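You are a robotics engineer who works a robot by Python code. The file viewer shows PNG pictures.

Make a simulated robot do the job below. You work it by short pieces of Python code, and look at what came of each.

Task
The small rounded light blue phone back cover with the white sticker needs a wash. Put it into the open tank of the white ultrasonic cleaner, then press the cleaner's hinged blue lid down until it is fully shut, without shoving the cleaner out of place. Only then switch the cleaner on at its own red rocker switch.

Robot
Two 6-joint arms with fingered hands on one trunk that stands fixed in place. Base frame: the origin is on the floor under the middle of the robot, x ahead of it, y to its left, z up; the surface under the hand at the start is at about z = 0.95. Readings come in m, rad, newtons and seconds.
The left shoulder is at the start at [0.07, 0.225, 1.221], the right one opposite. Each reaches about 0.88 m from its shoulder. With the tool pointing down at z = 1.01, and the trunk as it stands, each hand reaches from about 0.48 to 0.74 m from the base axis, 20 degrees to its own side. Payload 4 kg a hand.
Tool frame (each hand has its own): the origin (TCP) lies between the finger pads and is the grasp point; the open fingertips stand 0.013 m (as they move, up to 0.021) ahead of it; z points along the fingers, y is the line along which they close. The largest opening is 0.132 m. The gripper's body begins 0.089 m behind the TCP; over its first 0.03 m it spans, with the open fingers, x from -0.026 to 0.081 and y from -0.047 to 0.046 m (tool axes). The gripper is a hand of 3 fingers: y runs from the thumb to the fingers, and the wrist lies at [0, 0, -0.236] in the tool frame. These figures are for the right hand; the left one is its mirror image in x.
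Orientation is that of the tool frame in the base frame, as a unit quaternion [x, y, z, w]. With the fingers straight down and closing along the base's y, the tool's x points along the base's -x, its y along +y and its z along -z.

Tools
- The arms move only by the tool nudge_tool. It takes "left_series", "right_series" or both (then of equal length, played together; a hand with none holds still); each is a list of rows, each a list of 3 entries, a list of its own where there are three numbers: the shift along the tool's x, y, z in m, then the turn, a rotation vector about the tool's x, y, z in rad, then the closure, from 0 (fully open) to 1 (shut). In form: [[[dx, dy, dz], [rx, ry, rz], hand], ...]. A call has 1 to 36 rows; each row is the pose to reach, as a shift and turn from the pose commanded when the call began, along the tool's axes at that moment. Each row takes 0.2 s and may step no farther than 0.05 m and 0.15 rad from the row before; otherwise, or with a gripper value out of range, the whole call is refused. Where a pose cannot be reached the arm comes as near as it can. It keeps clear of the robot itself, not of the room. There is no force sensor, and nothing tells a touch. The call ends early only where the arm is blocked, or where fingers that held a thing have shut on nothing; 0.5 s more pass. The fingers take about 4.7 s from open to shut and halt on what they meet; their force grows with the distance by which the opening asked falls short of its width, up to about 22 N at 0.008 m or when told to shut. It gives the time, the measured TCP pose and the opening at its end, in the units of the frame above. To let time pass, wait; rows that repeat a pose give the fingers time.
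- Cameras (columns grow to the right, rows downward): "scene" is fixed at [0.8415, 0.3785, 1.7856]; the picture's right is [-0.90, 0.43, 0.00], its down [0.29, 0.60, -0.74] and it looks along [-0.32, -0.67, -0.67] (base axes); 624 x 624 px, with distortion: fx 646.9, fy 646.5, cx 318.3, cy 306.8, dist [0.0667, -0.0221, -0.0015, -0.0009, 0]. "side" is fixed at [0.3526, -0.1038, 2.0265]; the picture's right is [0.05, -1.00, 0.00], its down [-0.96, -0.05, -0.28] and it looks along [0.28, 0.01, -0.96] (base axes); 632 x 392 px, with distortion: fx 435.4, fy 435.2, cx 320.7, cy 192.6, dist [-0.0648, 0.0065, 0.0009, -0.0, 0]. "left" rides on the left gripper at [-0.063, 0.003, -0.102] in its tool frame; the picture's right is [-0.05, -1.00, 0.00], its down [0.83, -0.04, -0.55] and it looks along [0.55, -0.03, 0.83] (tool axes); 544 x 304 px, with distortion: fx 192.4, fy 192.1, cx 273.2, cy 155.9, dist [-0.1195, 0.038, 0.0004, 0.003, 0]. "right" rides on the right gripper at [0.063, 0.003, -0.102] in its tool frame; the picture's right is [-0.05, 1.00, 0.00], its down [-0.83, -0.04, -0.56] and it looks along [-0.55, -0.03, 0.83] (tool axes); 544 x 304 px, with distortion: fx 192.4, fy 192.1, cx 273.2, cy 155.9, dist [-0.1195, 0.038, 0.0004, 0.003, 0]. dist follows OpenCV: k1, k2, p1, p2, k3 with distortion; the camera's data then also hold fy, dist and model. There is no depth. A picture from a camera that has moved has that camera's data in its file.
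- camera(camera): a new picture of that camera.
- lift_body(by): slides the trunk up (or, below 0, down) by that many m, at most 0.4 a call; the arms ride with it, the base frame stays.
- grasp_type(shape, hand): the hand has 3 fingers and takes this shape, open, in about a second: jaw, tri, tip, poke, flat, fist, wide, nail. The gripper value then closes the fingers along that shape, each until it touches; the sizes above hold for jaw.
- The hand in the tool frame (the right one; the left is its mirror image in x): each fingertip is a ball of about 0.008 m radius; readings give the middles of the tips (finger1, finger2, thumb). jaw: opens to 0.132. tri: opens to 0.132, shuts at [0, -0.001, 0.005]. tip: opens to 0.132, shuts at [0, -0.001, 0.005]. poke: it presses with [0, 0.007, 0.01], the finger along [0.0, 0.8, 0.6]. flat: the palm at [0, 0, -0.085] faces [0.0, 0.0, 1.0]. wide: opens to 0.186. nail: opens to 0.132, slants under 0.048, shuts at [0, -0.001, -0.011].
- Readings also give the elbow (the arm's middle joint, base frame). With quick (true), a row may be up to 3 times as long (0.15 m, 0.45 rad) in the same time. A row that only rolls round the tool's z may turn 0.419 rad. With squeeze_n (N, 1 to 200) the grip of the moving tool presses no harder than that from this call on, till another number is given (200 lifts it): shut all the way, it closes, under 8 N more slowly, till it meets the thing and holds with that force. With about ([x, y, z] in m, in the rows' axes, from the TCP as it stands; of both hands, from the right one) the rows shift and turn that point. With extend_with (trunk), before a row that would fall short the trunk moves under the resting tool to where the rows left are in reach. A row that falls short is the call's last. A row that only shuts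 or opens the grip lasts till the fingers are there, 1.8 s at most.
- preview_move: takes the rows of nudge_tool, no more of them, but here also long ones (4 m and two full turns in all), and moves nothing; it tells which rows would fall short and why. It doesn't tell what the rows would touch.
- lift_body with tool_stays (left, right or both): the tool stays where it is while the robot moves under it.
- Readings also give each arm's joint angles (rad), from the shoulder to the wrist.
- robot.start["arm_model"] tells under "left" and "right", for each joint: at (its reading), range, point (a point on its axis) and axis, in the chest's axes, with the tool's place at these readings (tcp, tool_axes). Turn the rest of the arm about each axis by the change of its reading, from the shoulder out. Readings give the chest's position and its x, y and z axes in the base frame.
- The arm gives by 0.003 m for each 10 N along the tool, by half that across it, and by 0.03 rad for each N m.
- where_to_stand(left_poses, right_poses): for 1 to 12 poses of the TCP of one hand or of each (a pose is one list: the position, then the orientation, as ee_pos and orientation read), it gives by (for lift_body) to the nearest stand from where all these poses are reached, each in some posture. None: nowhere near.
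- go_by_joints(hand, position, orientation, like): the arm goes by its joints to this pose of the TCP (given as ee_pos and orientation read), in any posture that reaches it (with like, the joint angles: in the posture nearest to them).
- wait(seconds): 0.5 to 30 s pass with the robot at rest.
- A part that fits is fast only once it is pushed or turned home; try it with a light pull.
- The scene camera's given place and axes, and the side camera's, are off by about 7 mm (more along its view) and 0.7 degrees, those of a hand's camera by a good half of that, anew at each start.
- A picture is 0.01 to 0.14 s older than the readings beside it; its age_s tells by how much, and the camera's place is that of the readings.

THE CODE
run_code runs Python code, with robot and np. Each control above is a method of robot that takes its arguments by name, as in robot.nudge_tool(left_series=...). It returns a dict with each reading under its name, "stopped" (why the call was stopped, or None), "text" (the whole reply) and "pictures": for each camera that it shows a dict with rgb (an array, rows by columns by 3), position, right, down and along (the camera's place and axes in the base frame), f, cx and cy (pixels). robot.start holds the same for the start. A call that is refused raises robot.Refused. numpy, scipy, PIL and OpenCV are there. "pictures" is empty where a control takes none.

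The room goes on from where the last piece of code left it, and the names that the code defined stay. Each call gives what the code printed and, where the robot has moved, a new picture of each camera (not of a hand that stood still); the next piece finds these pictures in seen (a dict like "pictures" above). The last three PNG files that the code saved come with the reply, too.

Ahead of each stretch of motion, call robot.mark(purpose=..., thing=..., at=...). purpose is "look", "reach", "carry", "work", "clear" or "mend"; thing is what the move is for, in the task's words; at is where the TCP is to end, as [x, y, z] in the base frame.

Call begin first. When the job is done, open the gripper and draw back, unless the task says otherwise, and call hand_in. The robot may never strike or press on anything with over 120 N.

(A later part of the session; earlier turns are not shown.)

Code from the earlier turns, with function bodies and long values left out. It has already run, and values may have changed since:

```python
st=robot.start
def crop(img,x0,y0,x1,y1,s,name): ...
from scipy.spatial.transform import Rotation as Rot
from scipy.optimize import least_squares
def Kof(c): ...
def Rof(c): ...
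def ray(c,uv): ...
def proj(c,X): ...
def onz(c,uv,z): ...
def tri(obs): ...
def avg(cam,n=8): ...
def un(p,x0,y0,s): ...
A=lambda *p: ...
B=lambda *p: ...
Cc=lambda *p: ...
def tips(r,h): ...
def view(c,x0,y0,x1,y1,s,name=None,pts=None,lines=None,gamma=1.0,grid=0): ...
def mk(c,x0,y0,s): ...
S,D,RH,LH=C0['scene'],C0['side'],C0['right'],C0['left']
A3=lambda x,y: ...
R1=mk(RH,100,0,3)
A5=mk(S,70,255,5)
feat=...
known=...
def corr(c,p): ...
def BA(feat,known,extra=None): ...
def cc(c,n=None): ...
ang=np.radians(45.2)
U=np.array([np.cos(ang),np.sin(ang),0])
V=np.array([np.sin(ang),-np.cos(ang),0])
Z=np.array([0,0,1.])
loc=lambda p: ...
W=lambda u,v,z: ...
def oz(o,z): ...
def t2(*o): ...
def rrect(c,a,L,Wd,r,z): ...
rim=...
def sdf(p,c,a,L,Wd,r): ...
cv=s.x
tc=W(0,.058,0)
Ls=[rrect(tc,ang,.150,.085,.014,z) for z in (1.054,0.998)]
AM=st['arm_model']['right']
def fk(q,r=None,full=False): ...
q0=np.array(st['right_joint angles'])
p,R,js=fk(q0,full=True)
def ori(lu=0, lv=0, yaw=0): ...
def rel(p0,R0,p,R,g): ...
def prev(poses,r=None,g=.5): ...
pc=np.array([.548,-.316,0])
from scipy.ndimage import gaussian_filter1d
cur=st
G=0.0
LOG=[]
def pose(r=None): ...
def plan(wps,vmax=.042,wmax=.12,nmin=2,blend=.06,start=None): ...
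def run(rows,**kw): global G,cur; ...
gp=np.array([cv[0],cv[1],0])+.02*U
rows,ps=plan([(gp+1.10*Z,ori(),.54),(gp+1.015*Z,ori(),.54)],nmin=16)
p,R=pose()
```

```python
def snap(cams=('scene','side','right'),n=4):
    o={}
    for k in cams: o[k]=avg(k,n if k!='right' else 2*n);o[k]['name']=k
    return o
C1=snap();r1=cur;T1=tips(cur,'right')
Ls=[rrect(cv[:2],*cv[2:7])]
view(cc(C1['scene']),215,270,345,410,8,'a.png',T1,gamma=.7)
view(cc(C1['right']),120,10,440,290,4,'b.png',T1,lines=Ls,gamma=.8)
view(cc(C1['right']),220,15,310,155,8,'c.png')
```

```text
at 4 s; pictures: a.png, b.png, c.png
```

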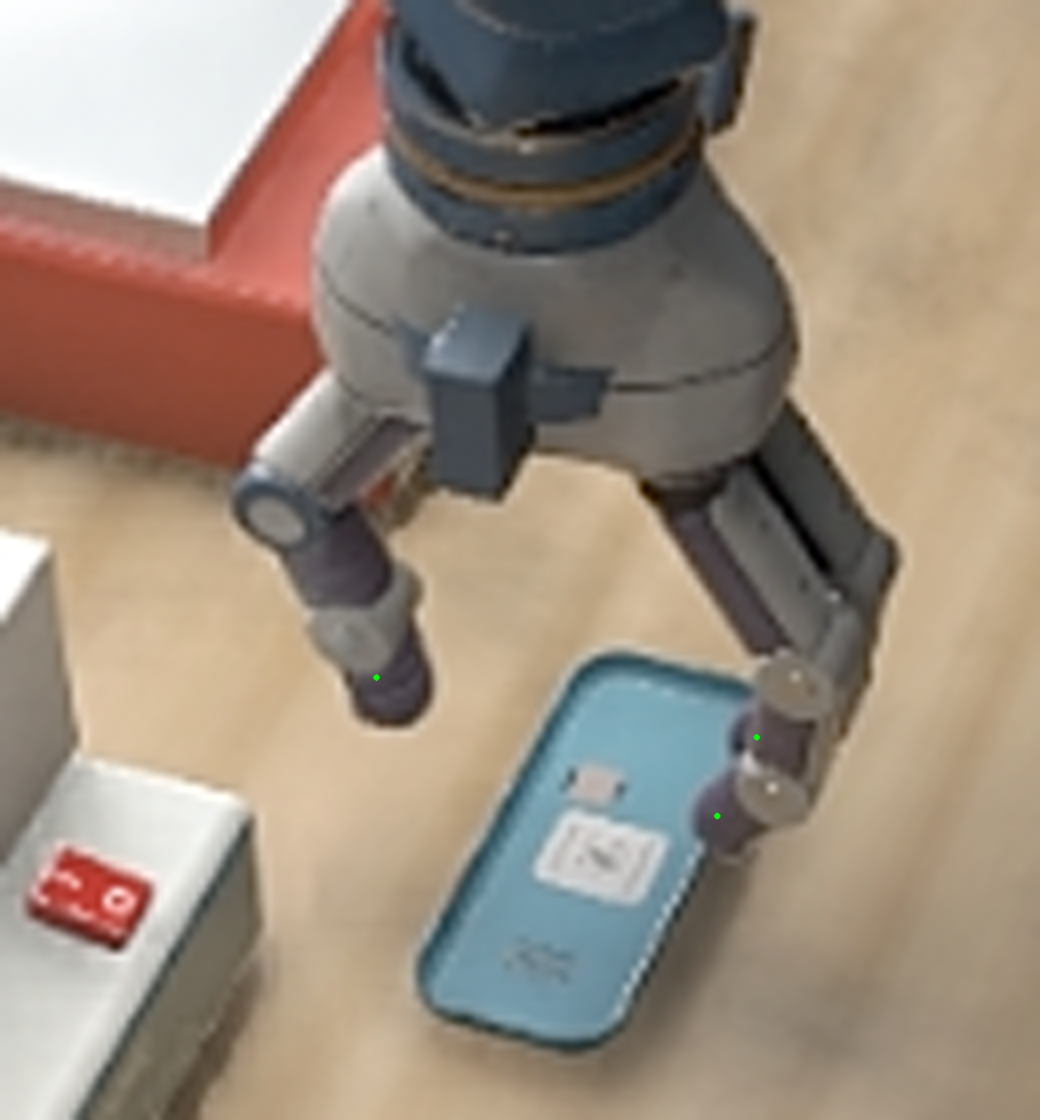

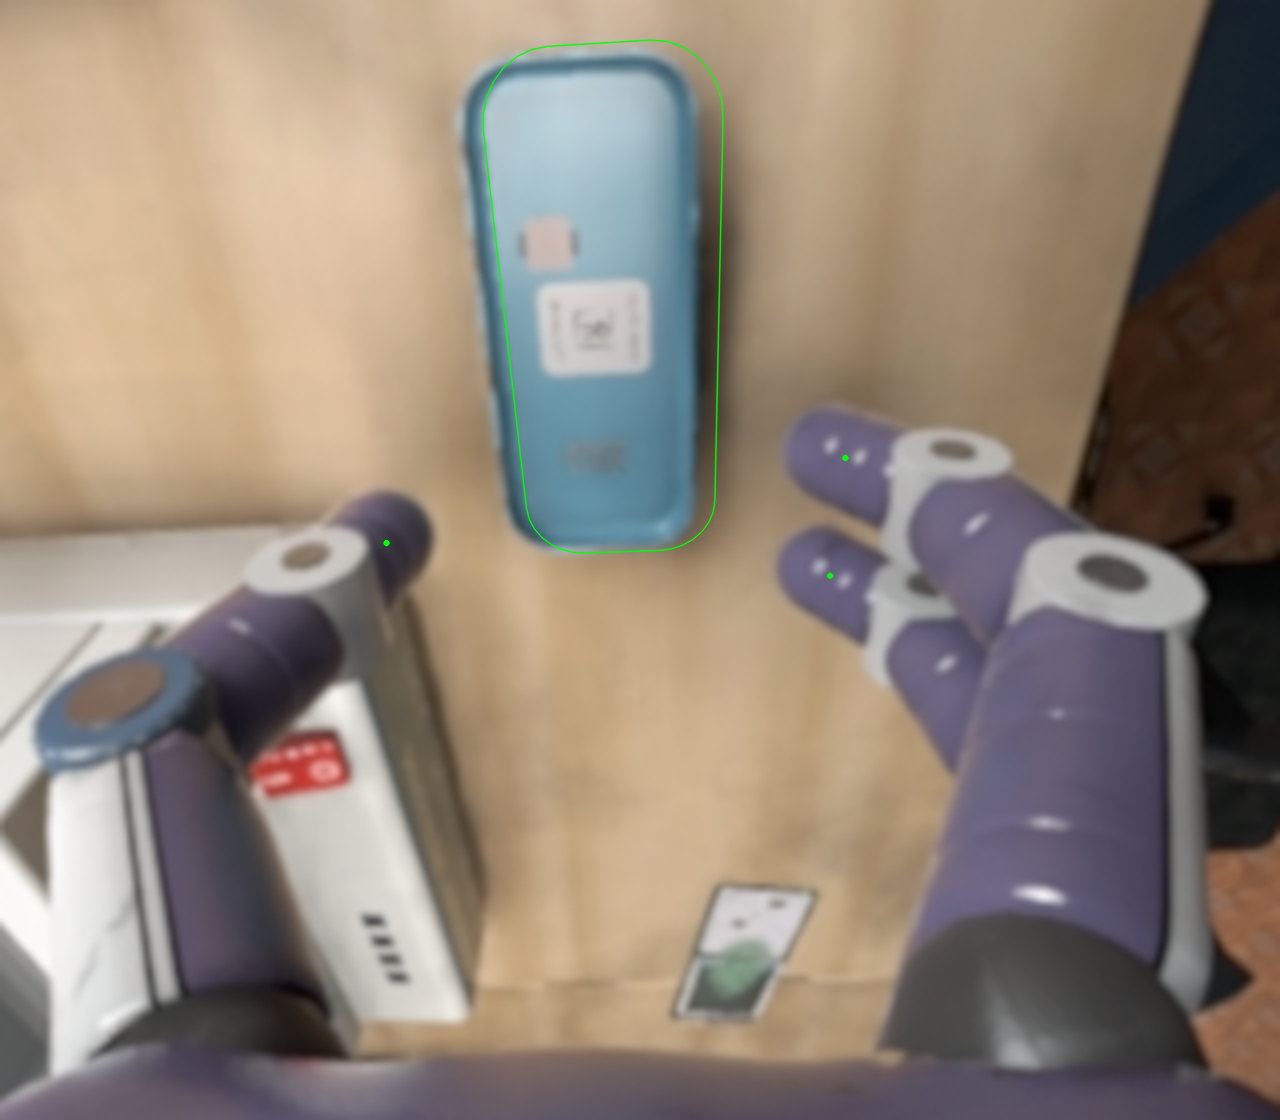

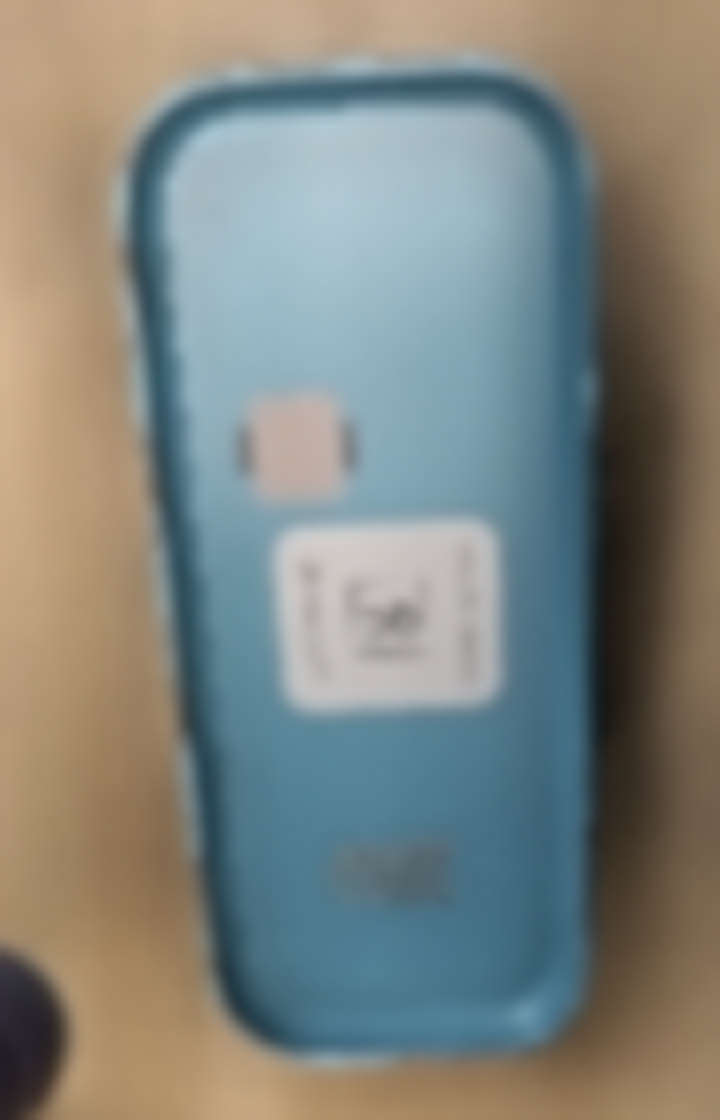

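```python
R2=mk(C1['right'],120,10,4);R3=mk(C1['right'],220,15,8);A7=mk(C1['scene'],215,270,8)
feat['sticker']+=[R3(389,617)];feat['pink']+=[R3(297,448)];feat['chip1']+=[R2(777,904)];feat['chip2']+=[R2(739,923)]
feat['led4']+=[R2(374,919)];feat['led1']+=[R2(398,979)]
known+=[(R2(831,451),T1[0],.9),(R2(819,568),T1[1],.9),(R2(385,539),T1[2],.9),(A7(389,683),T1[2],.6),(A7(731,817),T1[1],.6),(A7(767,738),T1[0],.8)]
CP,X=BA(feat,known)
rim+= [R3(*p) for p in [(350,62),(470,57),(570,110),(597,200),(600,390),(595,700),(592,950),(565,1030),(480,1058),(320,1065),(240,1030),(205,950),(165,650),(115,210),(150,110),(240,70)]]
s=least_squares(lambda v:[sdf(oz(o,v[6]),v[:2],*v[2:6]) for o in rim],cv);print(s.x,np.degrees(s.x[2]),np.round(s.fun*1000,1));cv=s.x
p,R=pose(r1)
def intool(o,x,r):
    p,R=pose(r);o_,d=ray(cc(o[0]),o[1]);o_=R.inv().apply(o_-p);d=R.inv().apply(d);return o_+d*(x-o_[0])/d[0]
print('f DIP',intool(R2(952,450),.0215,r1),intool(A7(772,795),-.0215,r1))
print('f PIP',intool(R2(1112,573),.0225,r1),intool(A7(793,690),-.0225,r1))
print('t DIP',intool(R2(306,556),.011,r1),intool(A7(348,637),-.011,r1))
print('t PIP',intool(R2(117,694),.012,r1),intool(A7(274,517),-.012,r1))
print('edges',intool(R2(1010,458),.0205,r1),intool(R2(1205,595),.021,r1),intool(R2(247,580),.010,r1),intool(R2(37,730),.011,r1))
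print('cover in tool',R.inv().apply(np.r_[cv[:2],cv[6]]-p))
Ls=[rrect(cv[:2],*cv[2:7])]
view(cc(C1['right']),120,10,440,290,4,'b.png',T1,lines=Ls,gamma=.8);view(cc(LH),475,50,530,115,14,'c.png',lines=Ls)
```

```text
scene [ 7.8764 -1.8239  0.7824] [-0.2139 -0.1287 -0.4645]
side [ 1.9159  0.3309 -5.7055] [-0.4603 -0.0465  0.2006]
right [  0.7779   1.6288 -13.56  ] [0.4251 0.4554 0.1182]
left [-0.2734 -0.8413 -7.6258] [-0.0975 -0.06   -0.1421]
sticker [ 0.5507 -0.317   0.9516] [0.5 0.5 1. ] [(0.1, 0.1), (0.1, -0.0), (-0.2, 0.1), (-0.0, 0.1), (0.0, 0.0)]
pink [ 0.5434 -0.3368  0.9513] [0.5 0.5 1.1] [(-0.1, 0.2), (0.2, -0.1), (0.1, 0.4), (0.1, 0.2), (0.1, -0.1)]
switch [ 0.6636 -0.3097  1.0044] [0.7 0.9 1.3] [(-0.1, 0.1), (0.2, 0.1), (0.2, 0.0)]
knob [ 0.8012 -0.3764  1.1631] [0.8 1.  1.1] [(0.2, 0.1), (0.2, -0.4), (-0.0, -0.0)]
lidL [ 0.848  -0.2982  1.1769] [0.8 1.3 1.4] [(0.1, 0.0), (0.1, -0.1)]
lidR [ 0.7222 -0.4242  1.1757] [0.7 1.3 1.4] [(-0.1, -0.1), (-0.1, 0.1)]
topFL [ 0.78   -0.2261  1.0573] [0.8 1.  1.3] [(-0.3, -0.2), (-0.5, 0.4), (-0.1, -0.1)]
topFR [ 0.6513 -0.3564  1.0557] [0.7 1.2 1.5] [(0.0, 0.0), (0.0, -0.0)]
cap [ 0.7282 -0.5309  1.1416] [0.8 1.1 1.2] [(0.1, 0.1), (-0.1, 0.1), (-0.1, 0.2)]
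baseFL [ 0.7495 -0.2003  0.9959] [0.8 1.2 1.7] [(-0.1, -0.0), (-0.1, 0.1)]
baseFR [ 0.6243 -0.3259  0.9956] [0.7 1.2 1.7] [(-0.1, -0.0), (-0.1, 0.1)]
led1 [ 0.741  -0.2345  1.    ] [0.7 0.7 0.8] [(-0.1, -0.1), (0.1, -0.2), (0.2, -0.1)]
led4 [ 0.7172 -0.2584  0.9988] [0.7 0.6 0.8] [(-0.1, -0.1), (0.0, 0.1), (0.1, -0.0)]
chip1 [ 0.6682 -0.1189  0.9544] [0.7 0.7 0.9] [(0.2, 0.1), (0.2, 0.1), (0.1, -0.1), (-0.1, 0.0)]
chip2 [ 0.6874 -0.1198  0.9543] [0.7 0.7 0.9] [(-0.0, -0.1), (0.1, -0.1), (-0.2, -0.0), (-0.0, 0.1)]
seam [ 0.6667 -0.0287  0.9508] [0.8 1.  1.7] [(0.1, 0.0), (0.0, 0.2), (0.1, -0.1)]
chsw [ 0.889  -0.1143  0.9892] [1.  1.3 1.9] [(-0.0, -0.0), (-0.1, 0.1)]
gold [ 0.922  -0.0725  0.9867] [1.1 1.3 2.1] [(0.1, 0.1), (0.2, -0.3)]
w1 [ 0.5768 -0.4683  1.0249] [0.8 1.  1.4] [(0.0, -0.1), (0.1, -0.6), (0.1, -0.7)]
w2 [ 0.6457 -0.539   1.0231] [0.8 1.2 1.5] [(-0.1, -0.1), (-0.1, 0.1), (-0.0, -0.1)]
w3 [ 0.4431 -0.6019  1.0245] [0.9 1.4 1.9] [(0.1, -0.0), (-0.2, -0.1), (-0.2, 0.0)]
w4 [ 0.5118 -0.6741  1.022 ] [1.  1.8 2. ] [(0.2, 0.1), (-0.1, 0.2)]
rsw [ 0.4197 -0.5896  1.0188] [0.9 1.3 1.9] [(-0.2, -0.1), (-0.2, 0.4), (-0.0, 0.1)]
[[-0.0, -0.2], [0.1, 0.1], [0.1, 0.3], [0.3, -0.2], [0.1, 0.1], [-0.6, 0.3], [0.8, 0.4], [0.5, 0.2], [0.0, 0.3], [-1.6, -0.7], [0.0, -0.3], [-0.1, 0.1], [0.3, 0.1]]
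[ 0.5513 -0.3171  0.7827  0.1117  0.0473  0.0134  0.9577] 44.84346049238066 [-0.8 -0.  -0.3  0.4 -0.1  0.3  0.4  0.2  0.1  0.9 -0.2 -0.6 -0.5  0.9  0.1 -0.2 -0.5 -0.7 -0.7 -0.3 -0.1 -0.5  0.9 -0.4 -0.2 -0.3 -0.1 -0.3  0.1 -0.1 -0.2
  0.1 -0.4 -0.1  0.2  1.   0.9  0.4  0.4 -0.2]
f DIP [ 0.0215  0.0491 -0.016 ] [-0.0215  0.0508 -0.0154]
f PIP [ 0.0225  0.0539 -0.0489] [-0.0225  0.0557 -0.0478]
t DIP [ 0.011  -0.0432 -0.0194] [-0.011  -0.0437 -0.0191]
t PIP [ 0.012  -0.0556 -0.0501] [-0.012  -0.0571 -0.0498]
edges [ 0.0205  0.0571 -0.017 ] [ 0.021   0.0631 -0.0513] [ 0.01   -0.051  -0.0236] [ 0.011  -0.0636 -0.0549]
cover in tool [ 0.0181 -0.0033  0.0578]
at 4 s; pictures: b.png, c.png
```

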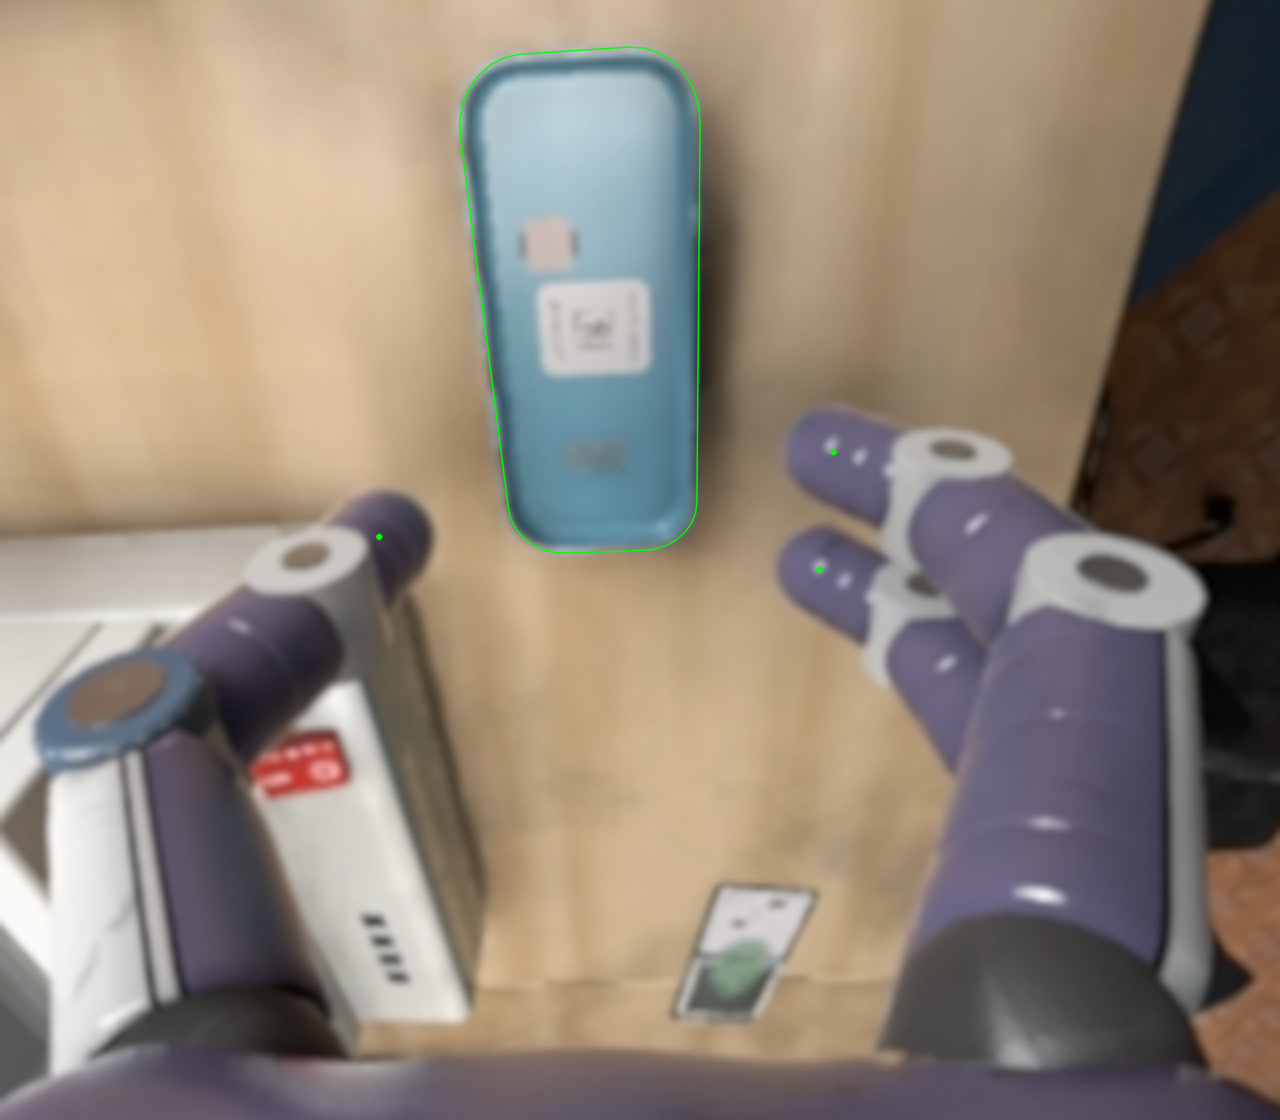

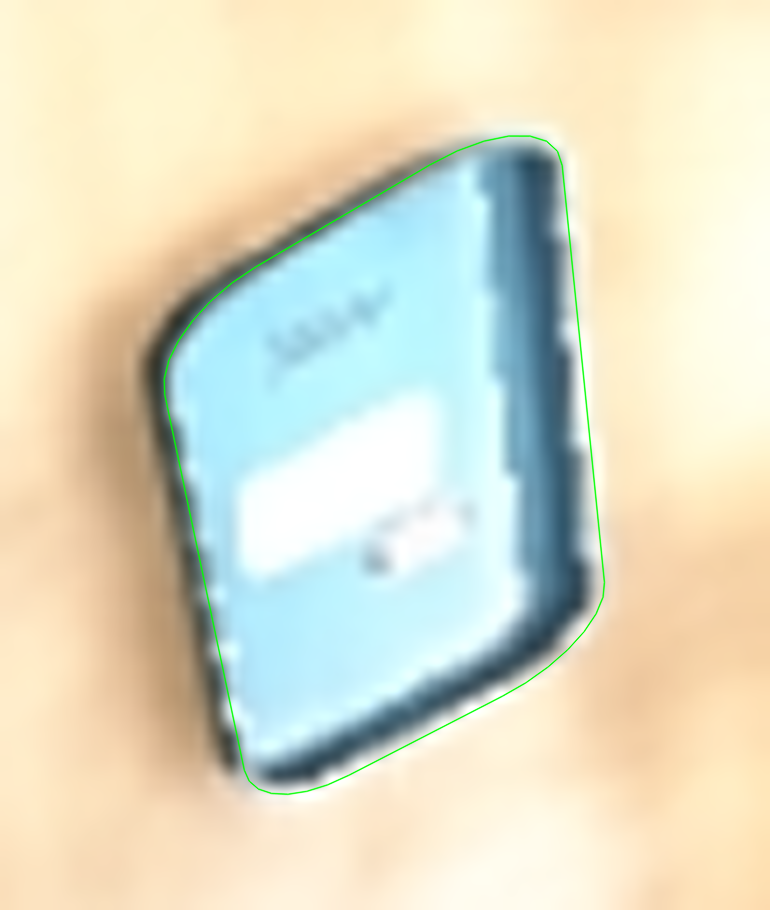

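```python
O=(X['topFL']+X['topFR'])/2;O[2]=0
d=X['topFL']-X['topFR'];print(np.degrees(np.arctan2(d[1],d[0])));d=X['lidL']-X['lidR'];print(np.degrees(np.arctan2(d[1],d[0])))
for k in ['topFL','topFR','baseFL','baseFR','switch','led1','led4','knob','lidL','lidR','cap','sticker']: print(k,loc(X[k]))
x,e=t2(A5(103,722),B(368,208));print('hingeL',loc(x),e)
x,e=t2(A5(420,330),B(631,462));print('hingeR',loc(x),e)
ZT=1.056;ZF=1.000
def seg(a,b,ra,rb,n=6): return [np.r_[np.array(a)*(1-t)+np.array(b)*t,ra*(1-t)+rb*t] for t in np.linspace(0,1,n)]
def body():
    s=[]
    for z in(-.11,-.125): s+=seg([0,-.019,z],[0,.019,z],.028,.028)
    s+=seg([0,0,-.14],[0,0,-.19],.033,.036)+seg([0,0,-.21],[0,0,-.236],.045,.055,3)
    s+=seg([.066,-.008,-.108],[.066,.012,-.108],.02,.02,3)+seg([-.04,0,-.095],[-.04,0,-.125],.012,.012,3)
    return s
def hand(gap):
    d=(gap-.062)/2;s=body()
    for x in(.012,-.012):
        P_=[[x,.0385+d,.0055],[x,.050+.9*d,-.016],[x,.055+.5*d,-.048],[x,.033,-.09]];r=[.008,.009,.0105,.012]
        for i in range(3): s+=seg(P_[i],P_[i+1],r[i],r[i+1])
    P_=[[0,-.040-d,.004],[0,-.0435-.9*d,-.019],[0,-.056-.5*d,-.05],[0,-.033,-.09]];r=[.009,.010,.0115,.013]
    for i in range(3): s+=seg(P_[i],P_[i+1],r[i],r[i+1])
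    return np.array(s)
M=np.array([U,V,Z])
def sbox(p,c,h):
    q=np.abs(p-c)-h;return np.linalg.norm(np.maximum(q,0),axis=1)+np.minimum(q.max(1),0)
def bx(p,u0,u1,v0,v1,z0,z1): return sbox(p,np.array([u0+u1,v0+v1,z0+z1])/2,np.array([u1-u0,v1-v0,z1-z0])/2)
HV,HZ=.117,1.059
def d_clean(p):
    return np.min([bx(p,-.092,.092,0,.0155,.95,ZT),bx(p,-.092,.092,.1005,.117,.95,ZT),bx(p,-.092,-.075,0,.117,.95,ZT),bx(p,.075,.092,0,.117,.95,ZT),bx(p,-.092,.092,-.043,.117,.95,.998)],0)
def d_lid(p,th):
    e=np.array([0,-np.cos(th),np.sin(th)]);n=np.array([0,np.sin(th),np.cos(th)]);q=p-np.array([0,HV,HZ])
    q=np.c_[q[:,0],q@e,q@n];return np.minimum(bx(q,-.091,.091,0,.119,-.0025,.0025),np.linalg.norm(q-[0,.102,.02],axis=1)-.011)
TH0=np.radians(81.5)
off=.024
cov=np.vstack([rrect(np.array([off,0]),0,.112,.0475,.0134,z) for z in(.006,.013)]);cov=np.vstack([cov,(cov[1:]+cov[:-1])/2])
Hs=hand(.054)
SH=np.array([.0936,-.2256,1.221])
def ev(v):
    p=W(*v[:3]);R=ori(*v[3:6]);h=(R.apply(Hs[:,:3])+p-O)@M.T;c=(R.apply(cov)+p-O)@M.T
    return dict(rim=(d_clean(h)-Hs[:,3]).min(),lid=(d_lid(h,TH0)-Hs[:,3]).min(),cw=min(c[:,0].min()+.075,.075-c[:,0].max(),c[:,1].min()-.0155,.1005-c[:,1].max()),low=c[:,2].min()-ZF,cz=c[:,2].mean()-ZF,ulow=c[:,0].min(),reach=np.linalg.norm(p+R.apply([0,0,-.236])-SH))
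for a in [(0,0),(20,0),(30,0),(20,10)]: print(a,ev([0,.058,1.1,*a,0])['reach'],ev([0,.058,1.04,*a,0])['reach'])
from scipy.optimize import differential_evolution
def cost(v,wl):
    e=ev(v);pen=max(0,.003-e['rim'])+max(0,.004-e['lid'])+max(0,.005-e['cw'])+max(0,.002-e['low'])+max(0,e['reach']-.600)+max(0,e['ulow']+.045)
    return e['cz']+wl*e['low']+20*pen
for wl,yaw in [(0,0.01),(1,0.01),(0,20),(1,20)]:
    s=differential_evolution(cost,[(-.03,.03),(.035,.075),(1.03,1.1),(0,55),(-10,30),(-yaw,yaw)],args=(wl,),seed=1,maxiter=120,popsize=12,tol=1e-4,polish=False)
    print(s.x,{k:round(float(x),4) for k,x in ev(s.x).items()})
```

```text
45.337430677976904
45.03158447719256
topFL [ 0.0916 -0.0002  1.0573]
topFR [-0.0916  0.0002  1.0557]
baseFL [ 0.0884 -0.0401  0.9959]
baseFR [-0.0889 -0.0404  0.9956]
switch [-0.0498 -0.0239  1.0044]
led1 [ 0.0581 -0.022   1.    ]
led4 [ 0.0244 -0.022   0.9988]
knob [-0.0002  0.1207  1.1631]
lidL [0.0883 0.0989 1.1769]
lidR [-0.0897  0.0983  1.1757]
cap [-0.1612  0.1778  1.1416]
sticker [-0.1345 -0.0989  0.9516]
hingeL [0.0891 0.1172 1.065 ] [array([0.3, 0.1]), array([ 0.1, -0.1])]
hingeR [-0.089   0.1169  1.0607] [array([0.3, 0.1]), array([ 0.1, -0.1])]
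(0, 0) 0.6814543338134998 0.6739287863514963
(20, 0) 0.6360712090691271 0.6293603800574074
(30, 0) 0.6161040754889272 0.6108832886885108
(20, 10) 0.6028088175671087 0.596062641872828
[ 0.0095  0.0451  1.0871 35.6427 15.131  -0.0091] {'rim': 0.003, 'lid': 0.004, 'cw': 0.005, 'low': 0.0284, 'cz': 0.0653, 'ulow': -0.052, 'reach': 0.5524}
[-0.0052  0.0475  1.0907 54.9956 21.697  -0.0084] {'rim': 0.003, 'lid': 0.004, 'cw': 0.005, 'low': 0.0179, 'cz': 0.0663, 'ulow': -0.0462, 'reach': 0.5222}
[ -0.024    0.0475   1.0815  54.9805  19.0016 -19.9402] {'rim': 0.003, 'lid': 0.004, 'cw': 0.005, 'low': 0.0069, 'cz': 0.0551, 'ulow': -0.0647, 'reach': 0.5212}
[ -0.0047   0.0475   1.0815  54.9961  18.9965 -19.9727] {'rim': 0.003, 'lid': 0.004, 'cw': 0.005, 'low': 0.0069, 'cz': 0.0551, 'ulow': -0.0453, 'reach': 0.528}
at 4 s; pictures: none, as the robot has not moved
```

```python
print('open f DIP',intool(R1(884,376),.0215,st),'PIP',intool(R1(928,468),.0225,st),'t DIP',intool(R1(168,459),.011,st),'PIP',intool(R1(150,555),.012,st))
def hand(gap):
    t=(gap-.062)/.070;s=body();mix=lambda a,b:np.array(a)*(1-t)+np.array(b)*t
    for x in(.012,-.012):
        P_=[mix([x,.0385,.0055],[x,.074,.005]),mix([x,.050,-.016],[x,*intool(R1(884,376),.0215,st)[1:]]),mix([x,.055,-.048],[x,*intool(R1(928,468),.0225,st)[1:]]),[x,.033,-.09]];r=[.008,.009,.010,.012]
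        for i in range(3): s+=seg(P_[i],P_[i+1],r[i],r[i+1])
    P_=[mix([0,-.040,.004],[0,-.075,.004]),mix([0,-.0435,-.019],[0,*intool(R1(168,459),.011,st)[1:]]),mix([0,-.056,-.05],[0,*intool(R1(150,555),.012,st)[1:]]),[0,-.033,-.09]];r=[.009,.010,.011,.013]
    for i in range(3): s+=seg(P_[i],P_[i+1],r[i],r[i+1])
    return np.array(s)
def setgrip(off,a,gap):
    global cov,Hs
    cov=np.vstack([rrect(np.array([off,0]),a,.112,.0475,.0134,z) for z in(.006,.013)]);cov=np.vstack([cov,(cov[1:]+cov[:-1])/2]);Hs=hand(gap)
def cost(v,wl):
    e=ev(v);pen=max(0,.0025-e['rim'])+max(0,.003-e['lid'])+max(0,.004-e['cw'])+max(0,.002-e['low'])+max(0,e['reach']-.612)+max(0,e['ulow']+.042)
    return e['cz']+wl*e['low']+20*pen
import time
for nm,g,b in [('side',(.028,0,.053),[(-10,70),(-20,60),(-60,60)]),('flip',(-.028,0,.053),[(-10,70),(-20,60),(120,240)]),('end',(0,np.pi/2,.118),[(-10,50),(-10,50),(-120,-60)])]:
    setgrip(*g)
    for wl in (0.,1.):
        t=time.time()
        s=differential_evolution(cost,[(-.04,.05),(.035,.075),(1.0,1.1)]+b,args=(wl,),seed=2,maxiter=150,popsize=12,tol=1e-4,polish=False)
        print(nm,s.x,{k:round(float(x),4) for k,x in ev(s.x).items()},time.time()-t)
```

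```text
open f DIP [ 0.0215  0.0711 -0.0172] PIP [ 0.0225  0.0606 -0.0488] t DIP [ 0.011  -0.0714 -0.0183] PIP [ 0.012  -0.0574 -0.0492]
side [ -0.01     0.0649   1.0689  34.2247  27.4048 -40.2511] {'rim': 0.0025, 'lid': 0.0031, 'cw': 0.004, 'low': 0.002, 'cz': 0.042, 'ulow': -0.0678, 'reach': 0.5259} 2.6276872158050537
side [ -0.0092   0.0648   1.069   34.3691  27.5495 -40.3192] {'rim': 0.0025, 'lid': 0.0033, 'cw': 0.004, 'low': 0.002, 'cz': 0.0421, 'ulow': -0.0668, 'reach': 0.5256} 2.622520923614502
flip [  0.0017   0.0645   1.0599  16.9433  31.8377 142.0263] {'rim': 0.0025, 'lid': 0.0031, 'cw': 0.0041, 'low': 0.0021, 'cz': 0.0384, 'ulow': -0.0687, 'reach': 0.542} 2.631577730178833
flip [ -0.       0.0646   1.0597  16.8398  31.8392 141.9658] {'rim': 0.0025, 'lid': 0.003, 'cw': 0.004, 'low': 0.002, 'cz': 0.0382, 'ulow': -0.0704, 'reach': 0.5413} 2.6395535469055176
end [   0.0041    0.0567    1.0406   22.0714    9.1416 -114.4771] {'rim': 0.0025, 'lid': 0.0124, 'cw': 0.004, 'low': 0.0061, 'cz': 0.0325, 'ulow': -0.0459, 'reach': 0.5961} 2.6643683910369873
end [   0.0047    0.0624    1.0434   18.9789   30.6435 -111.9815] {'rim': 0.0025, 'lid': 0.0175, 'cw': 0.004, 'low': 0.002, 'cz': 0.0363, 'ulow': -0.047, 'reach': 0.541} 2.653050184249878
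at 4 s; pictures: none, as the robot has not moved
```

```python
def ori2(th,ph,psi): return Rot.from_rotvec(Z*np.radians(psi))*ori()*Rot.from_rotvec([0,-np.radians(th),0])*Rot.from_rotvec([np.radians(ph),0,0])
print(ori2(30,0,0).apply([0,0,1])@M.T,ori2(0,20,0).apply([0,0,1])@M.T)
def inside(c): return min(c[:,0].min()+.075,.075-c[:,0].max(),c[:,1].min()-.0155,.1005-c[:,1].max())
def ev(v):
    p=W(*v[:3]);R=ori2(*v[3:6]);h=(R.apply(Hs[:,:3])+p-O)@M.T;c=(R.apply(cov)+p-O)@M.T
    i=c[:,2].argmin();f=ori2(0,0,v[5]).apply(cov-cov[i])@M.T+c[i]
    n=R.apply([0,0,1]);Rm=Rot.align_vectors([[0,0,-1]],[n])[0];f2=(Rm*R).apply(cov-cov[i])@M.T+c[i]
    return dict(rim=(d_clean(h)-Hs[:,3]).min(),lid=(d_lid(h,TH0)-Hs[:,3]).min(),cw=inside(c),flat=inside(f2),low=c[:,2].min()-ZF,cz=c[:,2].mean()-ZF,ulow=c[:,0].min(),reach=np.linalg.norm(p+R.apply([0,0,-.236])-SH))
def cost(v,wl):
    e=ev(v);pen=max(0,.0025-e['rim'])+max(0,.003-e['lid'])+max(0,.003-e['cw'])+max(0,.003-e['flat'])+max(0,.001-e['low'])+max(0,e['reach']-.612)
    return e['cz']+wl*e['low']+20*pen
setgrip(.028,0,.053)
for tm in (35,40,45,50,60):
  for pm in (5,25):
    s=differential_evolution(cost,[(-.04,.05),(.035,.08),(1.0,1.1),(0,tm),(-pm,pm),(-45,30)],args=(1.,),seed=2,maxiter=150,popsize=12,tol=1e-4,polish=False)
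    print(s.x,{k:round(float(x),4) for k,x in ev(s.x).items()})
```

```text
[ 0.5   -0.    -0.866] [ 0.      0.342  -0.9397]
[-0.0029  0.0416  1.0803 34.9977  5.     -0.    ] {'rim': 0.0025, 'lid': 0.0006, 'cw': 0.003, 'flat': 0.0039, 'low': 0.0208, 'cz': 0.0558, 'ulow': -0.0688, 'reach': 0.5709}
[-0.0031  0.0413  1.0816 34.9943  7.608  -0.0154] {'rim': 0.0025, 'lid': 0.003, 'cw': 0.003, 'flat': 0.0044, 'low': 0.0216, 'cz': 0.0571, 'ulow': -0.0693, 'reach': 0.5613}
[  0.0113   0.0556   1.0775  39.9999   4.9999 -20.454 ] {'rim': 0.0025, 'lid': 0.003, 'cw': 0.0008, 'flat': 0.003, 'low': 0.0129, 'cz': 0.0514, 'ulow': -0.0511, 'reach': 0.5435}
[-0.006   0.0415  1.0817 39.9995  7.2329 -0.1972] {'rim': 0.0025, 'lid': 0.003, 'cw': 0.003, 'flat': 0.0044, 'low': 0.0168, 'cz': 0.0557, 'ulow': -0.0674, 'reach': 0.553}
[ -0.0021   0.0549   1.0782  44.999    4.5835 -18.5064] {'rim': 0.0025, 'lid': 0.003, 'cw': 0.003, 'flat': 0.003, 'low': 0.0091, 'cz': 0.0508, 'ulow': -0.0597, 'reach': 0.529}
[  0.001    0.0549   1.0782  44.9974   4.5864 -18.5047] {'rim': 0.0025, 'lid': 0.003, 'cw': 0.003, 'flat': 0.003, 'low': 0.0091, 'cz': 0.0508, 'ulow': -0.0566, 'reach': 0.5304}
[  0.0037   0.0546   1.0777  49.9971   1.5747 -19.6295] {'rim': 0.0025, 'lid': 0.003, 'cw': 0.003, 'flat': 0.003, 'low': 0.0049, 'cz': 0.0492, 'ulow': -0.0478, 'reach': 0.527}
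[ -0.0158   0.0545   1.0778  49.9619   1.6444 -19.5509] {'rim': 0.0025, 'lid': 0.003, 'cw': 0.003, 'flat': 0.003, 'low': 0.0049, 'cz': 0.0493, 'ulow': -0.0674, 'reach': 0.5189}
[ -0.0151   0.0542   1.0772  54.6994  -1.5914 -21.0237] {'rim': 0.0025, 'lid': 0.003, 'cw': 0.003, 'flat': 0.0031, 'low': 0.001, 'cz': 0.0479, 'ulow': -0.0605, 'reach': 0.517}
[ -0.0123   0.0541   1.0773  54.8034  -1.5024 -20.9498] {'rim': 0.0025, 'lid': 0.0031, 'cw': 0.003, 'flat': 0.0031, 'low': 0.001, 'cz': 0.0479, 'ulow': -0.0577, 'reach': 0.5177}
at 4 s; pictures: none, as the robot has not moved
```

```python
Uc=np.array([np.cos(cv[2]),np.sin(cv[2]),0])
gp=np.array([cv[0],cv[1],0])+.0265*Uc-.0005*V
Rg=ori(0,0,np.degrees(cv[2]-ang))
rows,ps=plan([(gp+.985*Z,Rg,.54),(gp+.9638*Z,Rg,.54)],nmin=5)
robot.mark(purpose='reach',thing='light blue phone back cover',at=(gp+.9638*Z).tolist())
r=run(rows)
p,R=pose();e=p-gp;print(e,np.degrees((R*Rg.inv()).as_rotvec()))
if r['stopped'] is None and np.linalg.norm(e[:2])<.0025 and e[2]<.9652:
    r=run([[[0,0,0],[0,0,0],1.0]],squeeze_n=7)
```

```text
time_s: 5.8
left_ee_pos: [0.5472, 0.2257, 1.2914]
left_orientation: [0.0, 1.0, 0.0, -0.001]
left_finger_gap: 0.1319
left_shape: jaw
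left_fingertips: [[-0.0117, 0.0737, 0.0051], [0.0124, 0.0732, 0.0043], [0.0004, -0.0749, 0.0039]]
left_joint angles: [2.82, 0.0, 0.0, 1.279, 0.0, -1.525, 1.571]
left_elbow: [0.1992, 0.2258, 1.5176]
right_ee_pos: [0.5688, -0.299, 0.9637]
right_orientation: [-0.382, 0.924, 0.001, 0.001]
right_finger_gap: 0.0601
right_shape: jaw
right_fingertips: [[0.0117, 0.0386, 0.006], [-0.0117, 0.0383, 0.0058], [0.0004, -0.0408, 0.004]]
right_joint angles: [2.368, 0.225, 0.0, 1.628, -0.236, -0.723, -2.337]
right_elbow: [0.3108, -0.2953, 1.4261]
right joints allow a turn about the tool's z of: [5.236, -0.524]
trunk travel left (down, up): [-0.754, 0.086]
chest position: [0.0213, 0.0002, 1.2217]
chest axes: [[0.9998, 0.0002, -0.0183], [-0.0003, 1.0, -0.0003], [0.0183, 0.0003, 0.9998]]
[-0.001  -0.0009  0.9637] [ 0.1497 -0.0622  0.0789]
time_s: 7.4
left_ee_pos: [0.5476, 0.2258, 1.2912]
left_orientation: [0.0, 1.0, 0.0, -0.001]
left_finger_gap: 0.1319
left_shape: jaw
left_fingertips: [[-0.0117, 0.0737, 0.0051], [0.0124, 0.0732, 0.0043], [0.0004, -0.0749, 0.0039]]
left_joint angles: [2.819, 0.0, 0.0, 1.278, 0.0, -1.525, 1.571]
left_elbow: [0.2032, 0.2255, 1.5188]
right_ee_pos: [0.5691, -0.2989, 0.9634]
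right_orientation: [-0.382, 0.924, 0.001, 0.001]
right_finger_gap: 0.0419
right_shape: jaw
right_fingertips: [[0.0119, 0.0312, 0.0052], [-0.0117, 0.0315, 0.0046], [0.0006, -0.0277, 0.004]]
right_joint angles: [2.37, 0.225, 0.0, 1.63, -0.237, -0.721, -2.335]
right_elbow: [0.3108, -0.2953, 1.4261]
right joints allow a turn about the tool's z of: [5.236, -0.524]
trunk travel left (down, up): [-0.754, 0.086]
chest position: [0.0216, 0.0002, 1.2216]
chest axes: [[0.9998, 0.0002, -0.0186], [-0.0002, 1.0, -0.0003], [0.0186, 0.0003, 0.9998]]
at 7 s; pictures: scene, right, side
```

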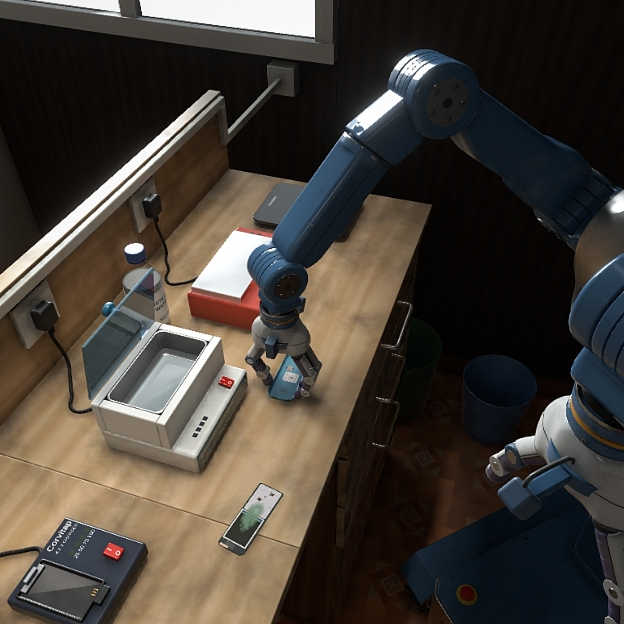

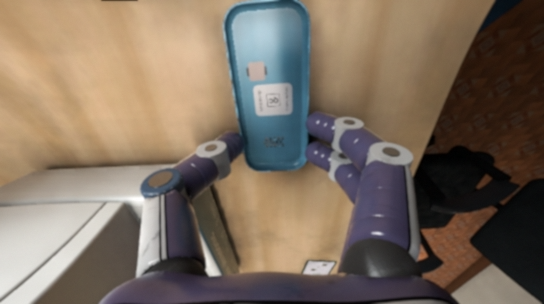

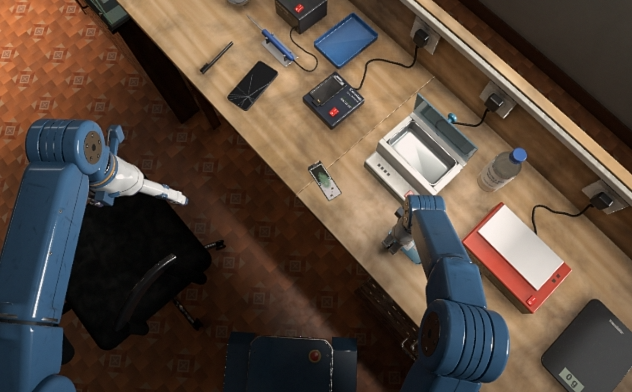

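```python
C2=snap();r2=cur;T2=tips(cur,'right')
view(cc(C2['right']),180,0,380,200,5,'a.png',T2,lines=Ls,gamma=.8)
view(cc(C2['scene']),240,335,330,415,11,'b.png',T2,lines=Ls,gamma=.7)
view(cc(C2['right']),180,0,380,200,5,'c.png',gamma=.9)
```

```text
at 7 s; pictures: a.png, b.png, c.png
```

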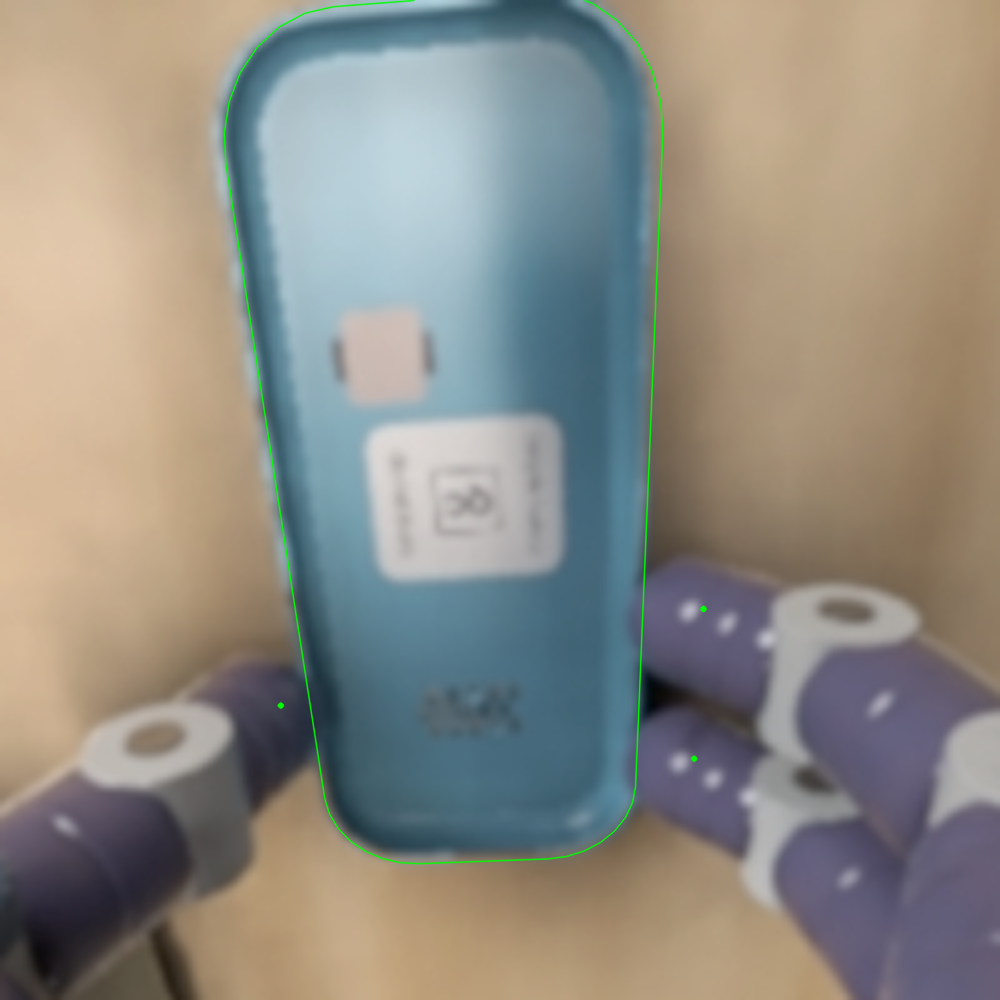

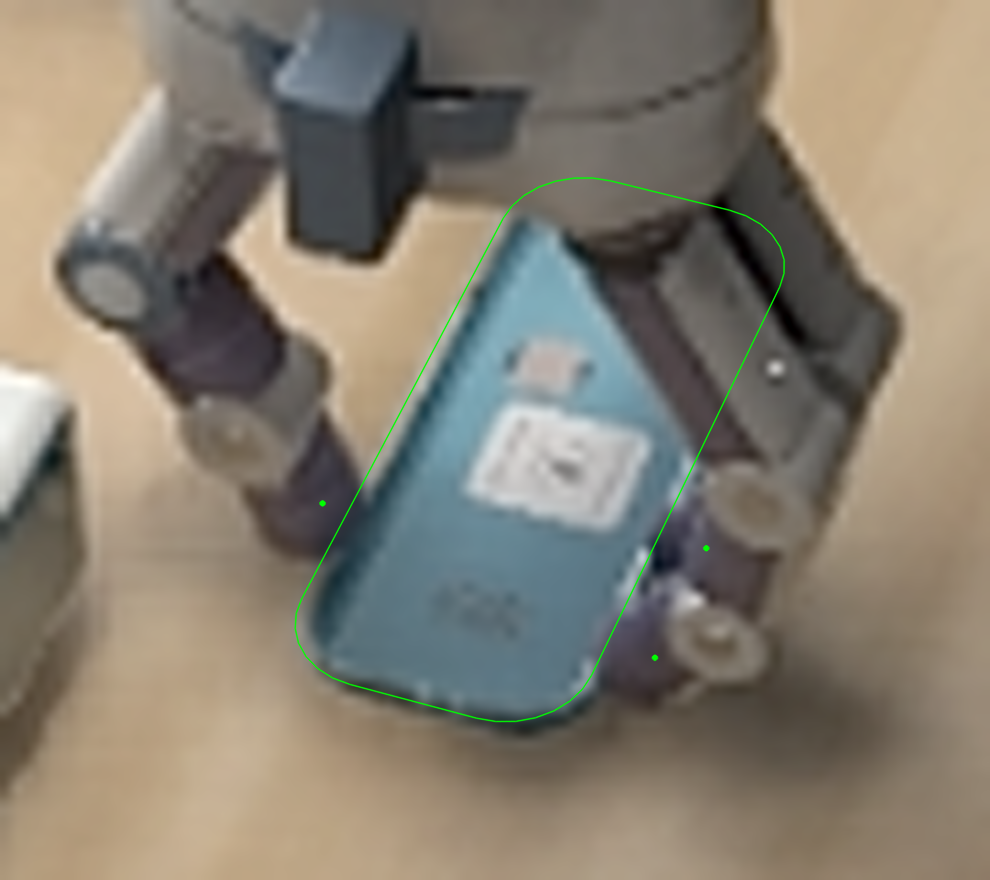

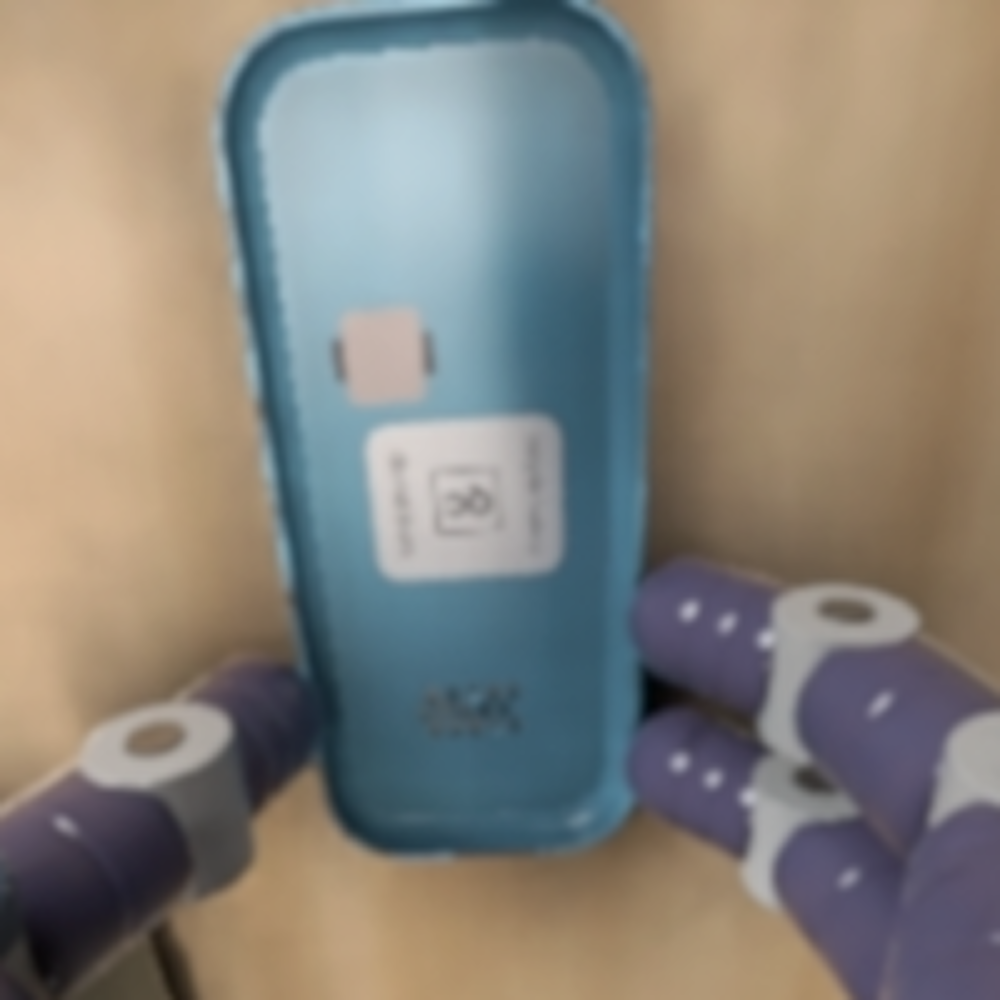

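```python
def run(rows,**kw):
    global cur,G
    r=robot.nudge_tool(right_series=rows,**kw);cur={**cur,**r};G=rows[-1][2];LOG.append(cur)
    print('\n'.join(l for l in r['text'].split('\n') if not l.startswith(('left','chest','trunk'))),'stopped:',r['stopped']);return r
robot.mark(purpose='carry',thing='light blue phone back cover',at=W(-.004,.05,1.078).tolist())
r=run([[[0,0,-d],[0,0,0],1.0] for d in (.004,.012,.022,.034,.042)])
C3=snap(('scene','right'));r3=cur
view(cc(C3['right']),180,0,380,200,5,'c.png',gamma=.9)
view(cc(C3['scene']),235,310,335,415,9,'b.png',gamma=.7)
```

```text
time_s: 8.8
right_ee_pos: [0.5702, -0.2977, 1.0061]
right_orientation: [-0.382, 0.924, -0.001, 0.002]
right_finger_gap: 0.0331
right_shape: jaw
right_fingertips: [[0.0122, 0.0263, 0.005], [-0.0118, 0.0256, 0.0048], [0.0007, -0.0237, 0.004]]
right_joint angles: [2.459, 0.223, 0.0, 1.634, -0.237, -0.805, -2.335]
right_elbow: [0.291, -0.2977, 1.4497]
right joints allow a turn about the tool's z of: [5.236, -0.524] stopped: None
at 9 s; pictures: scene, right, side, c.png, b.png
```

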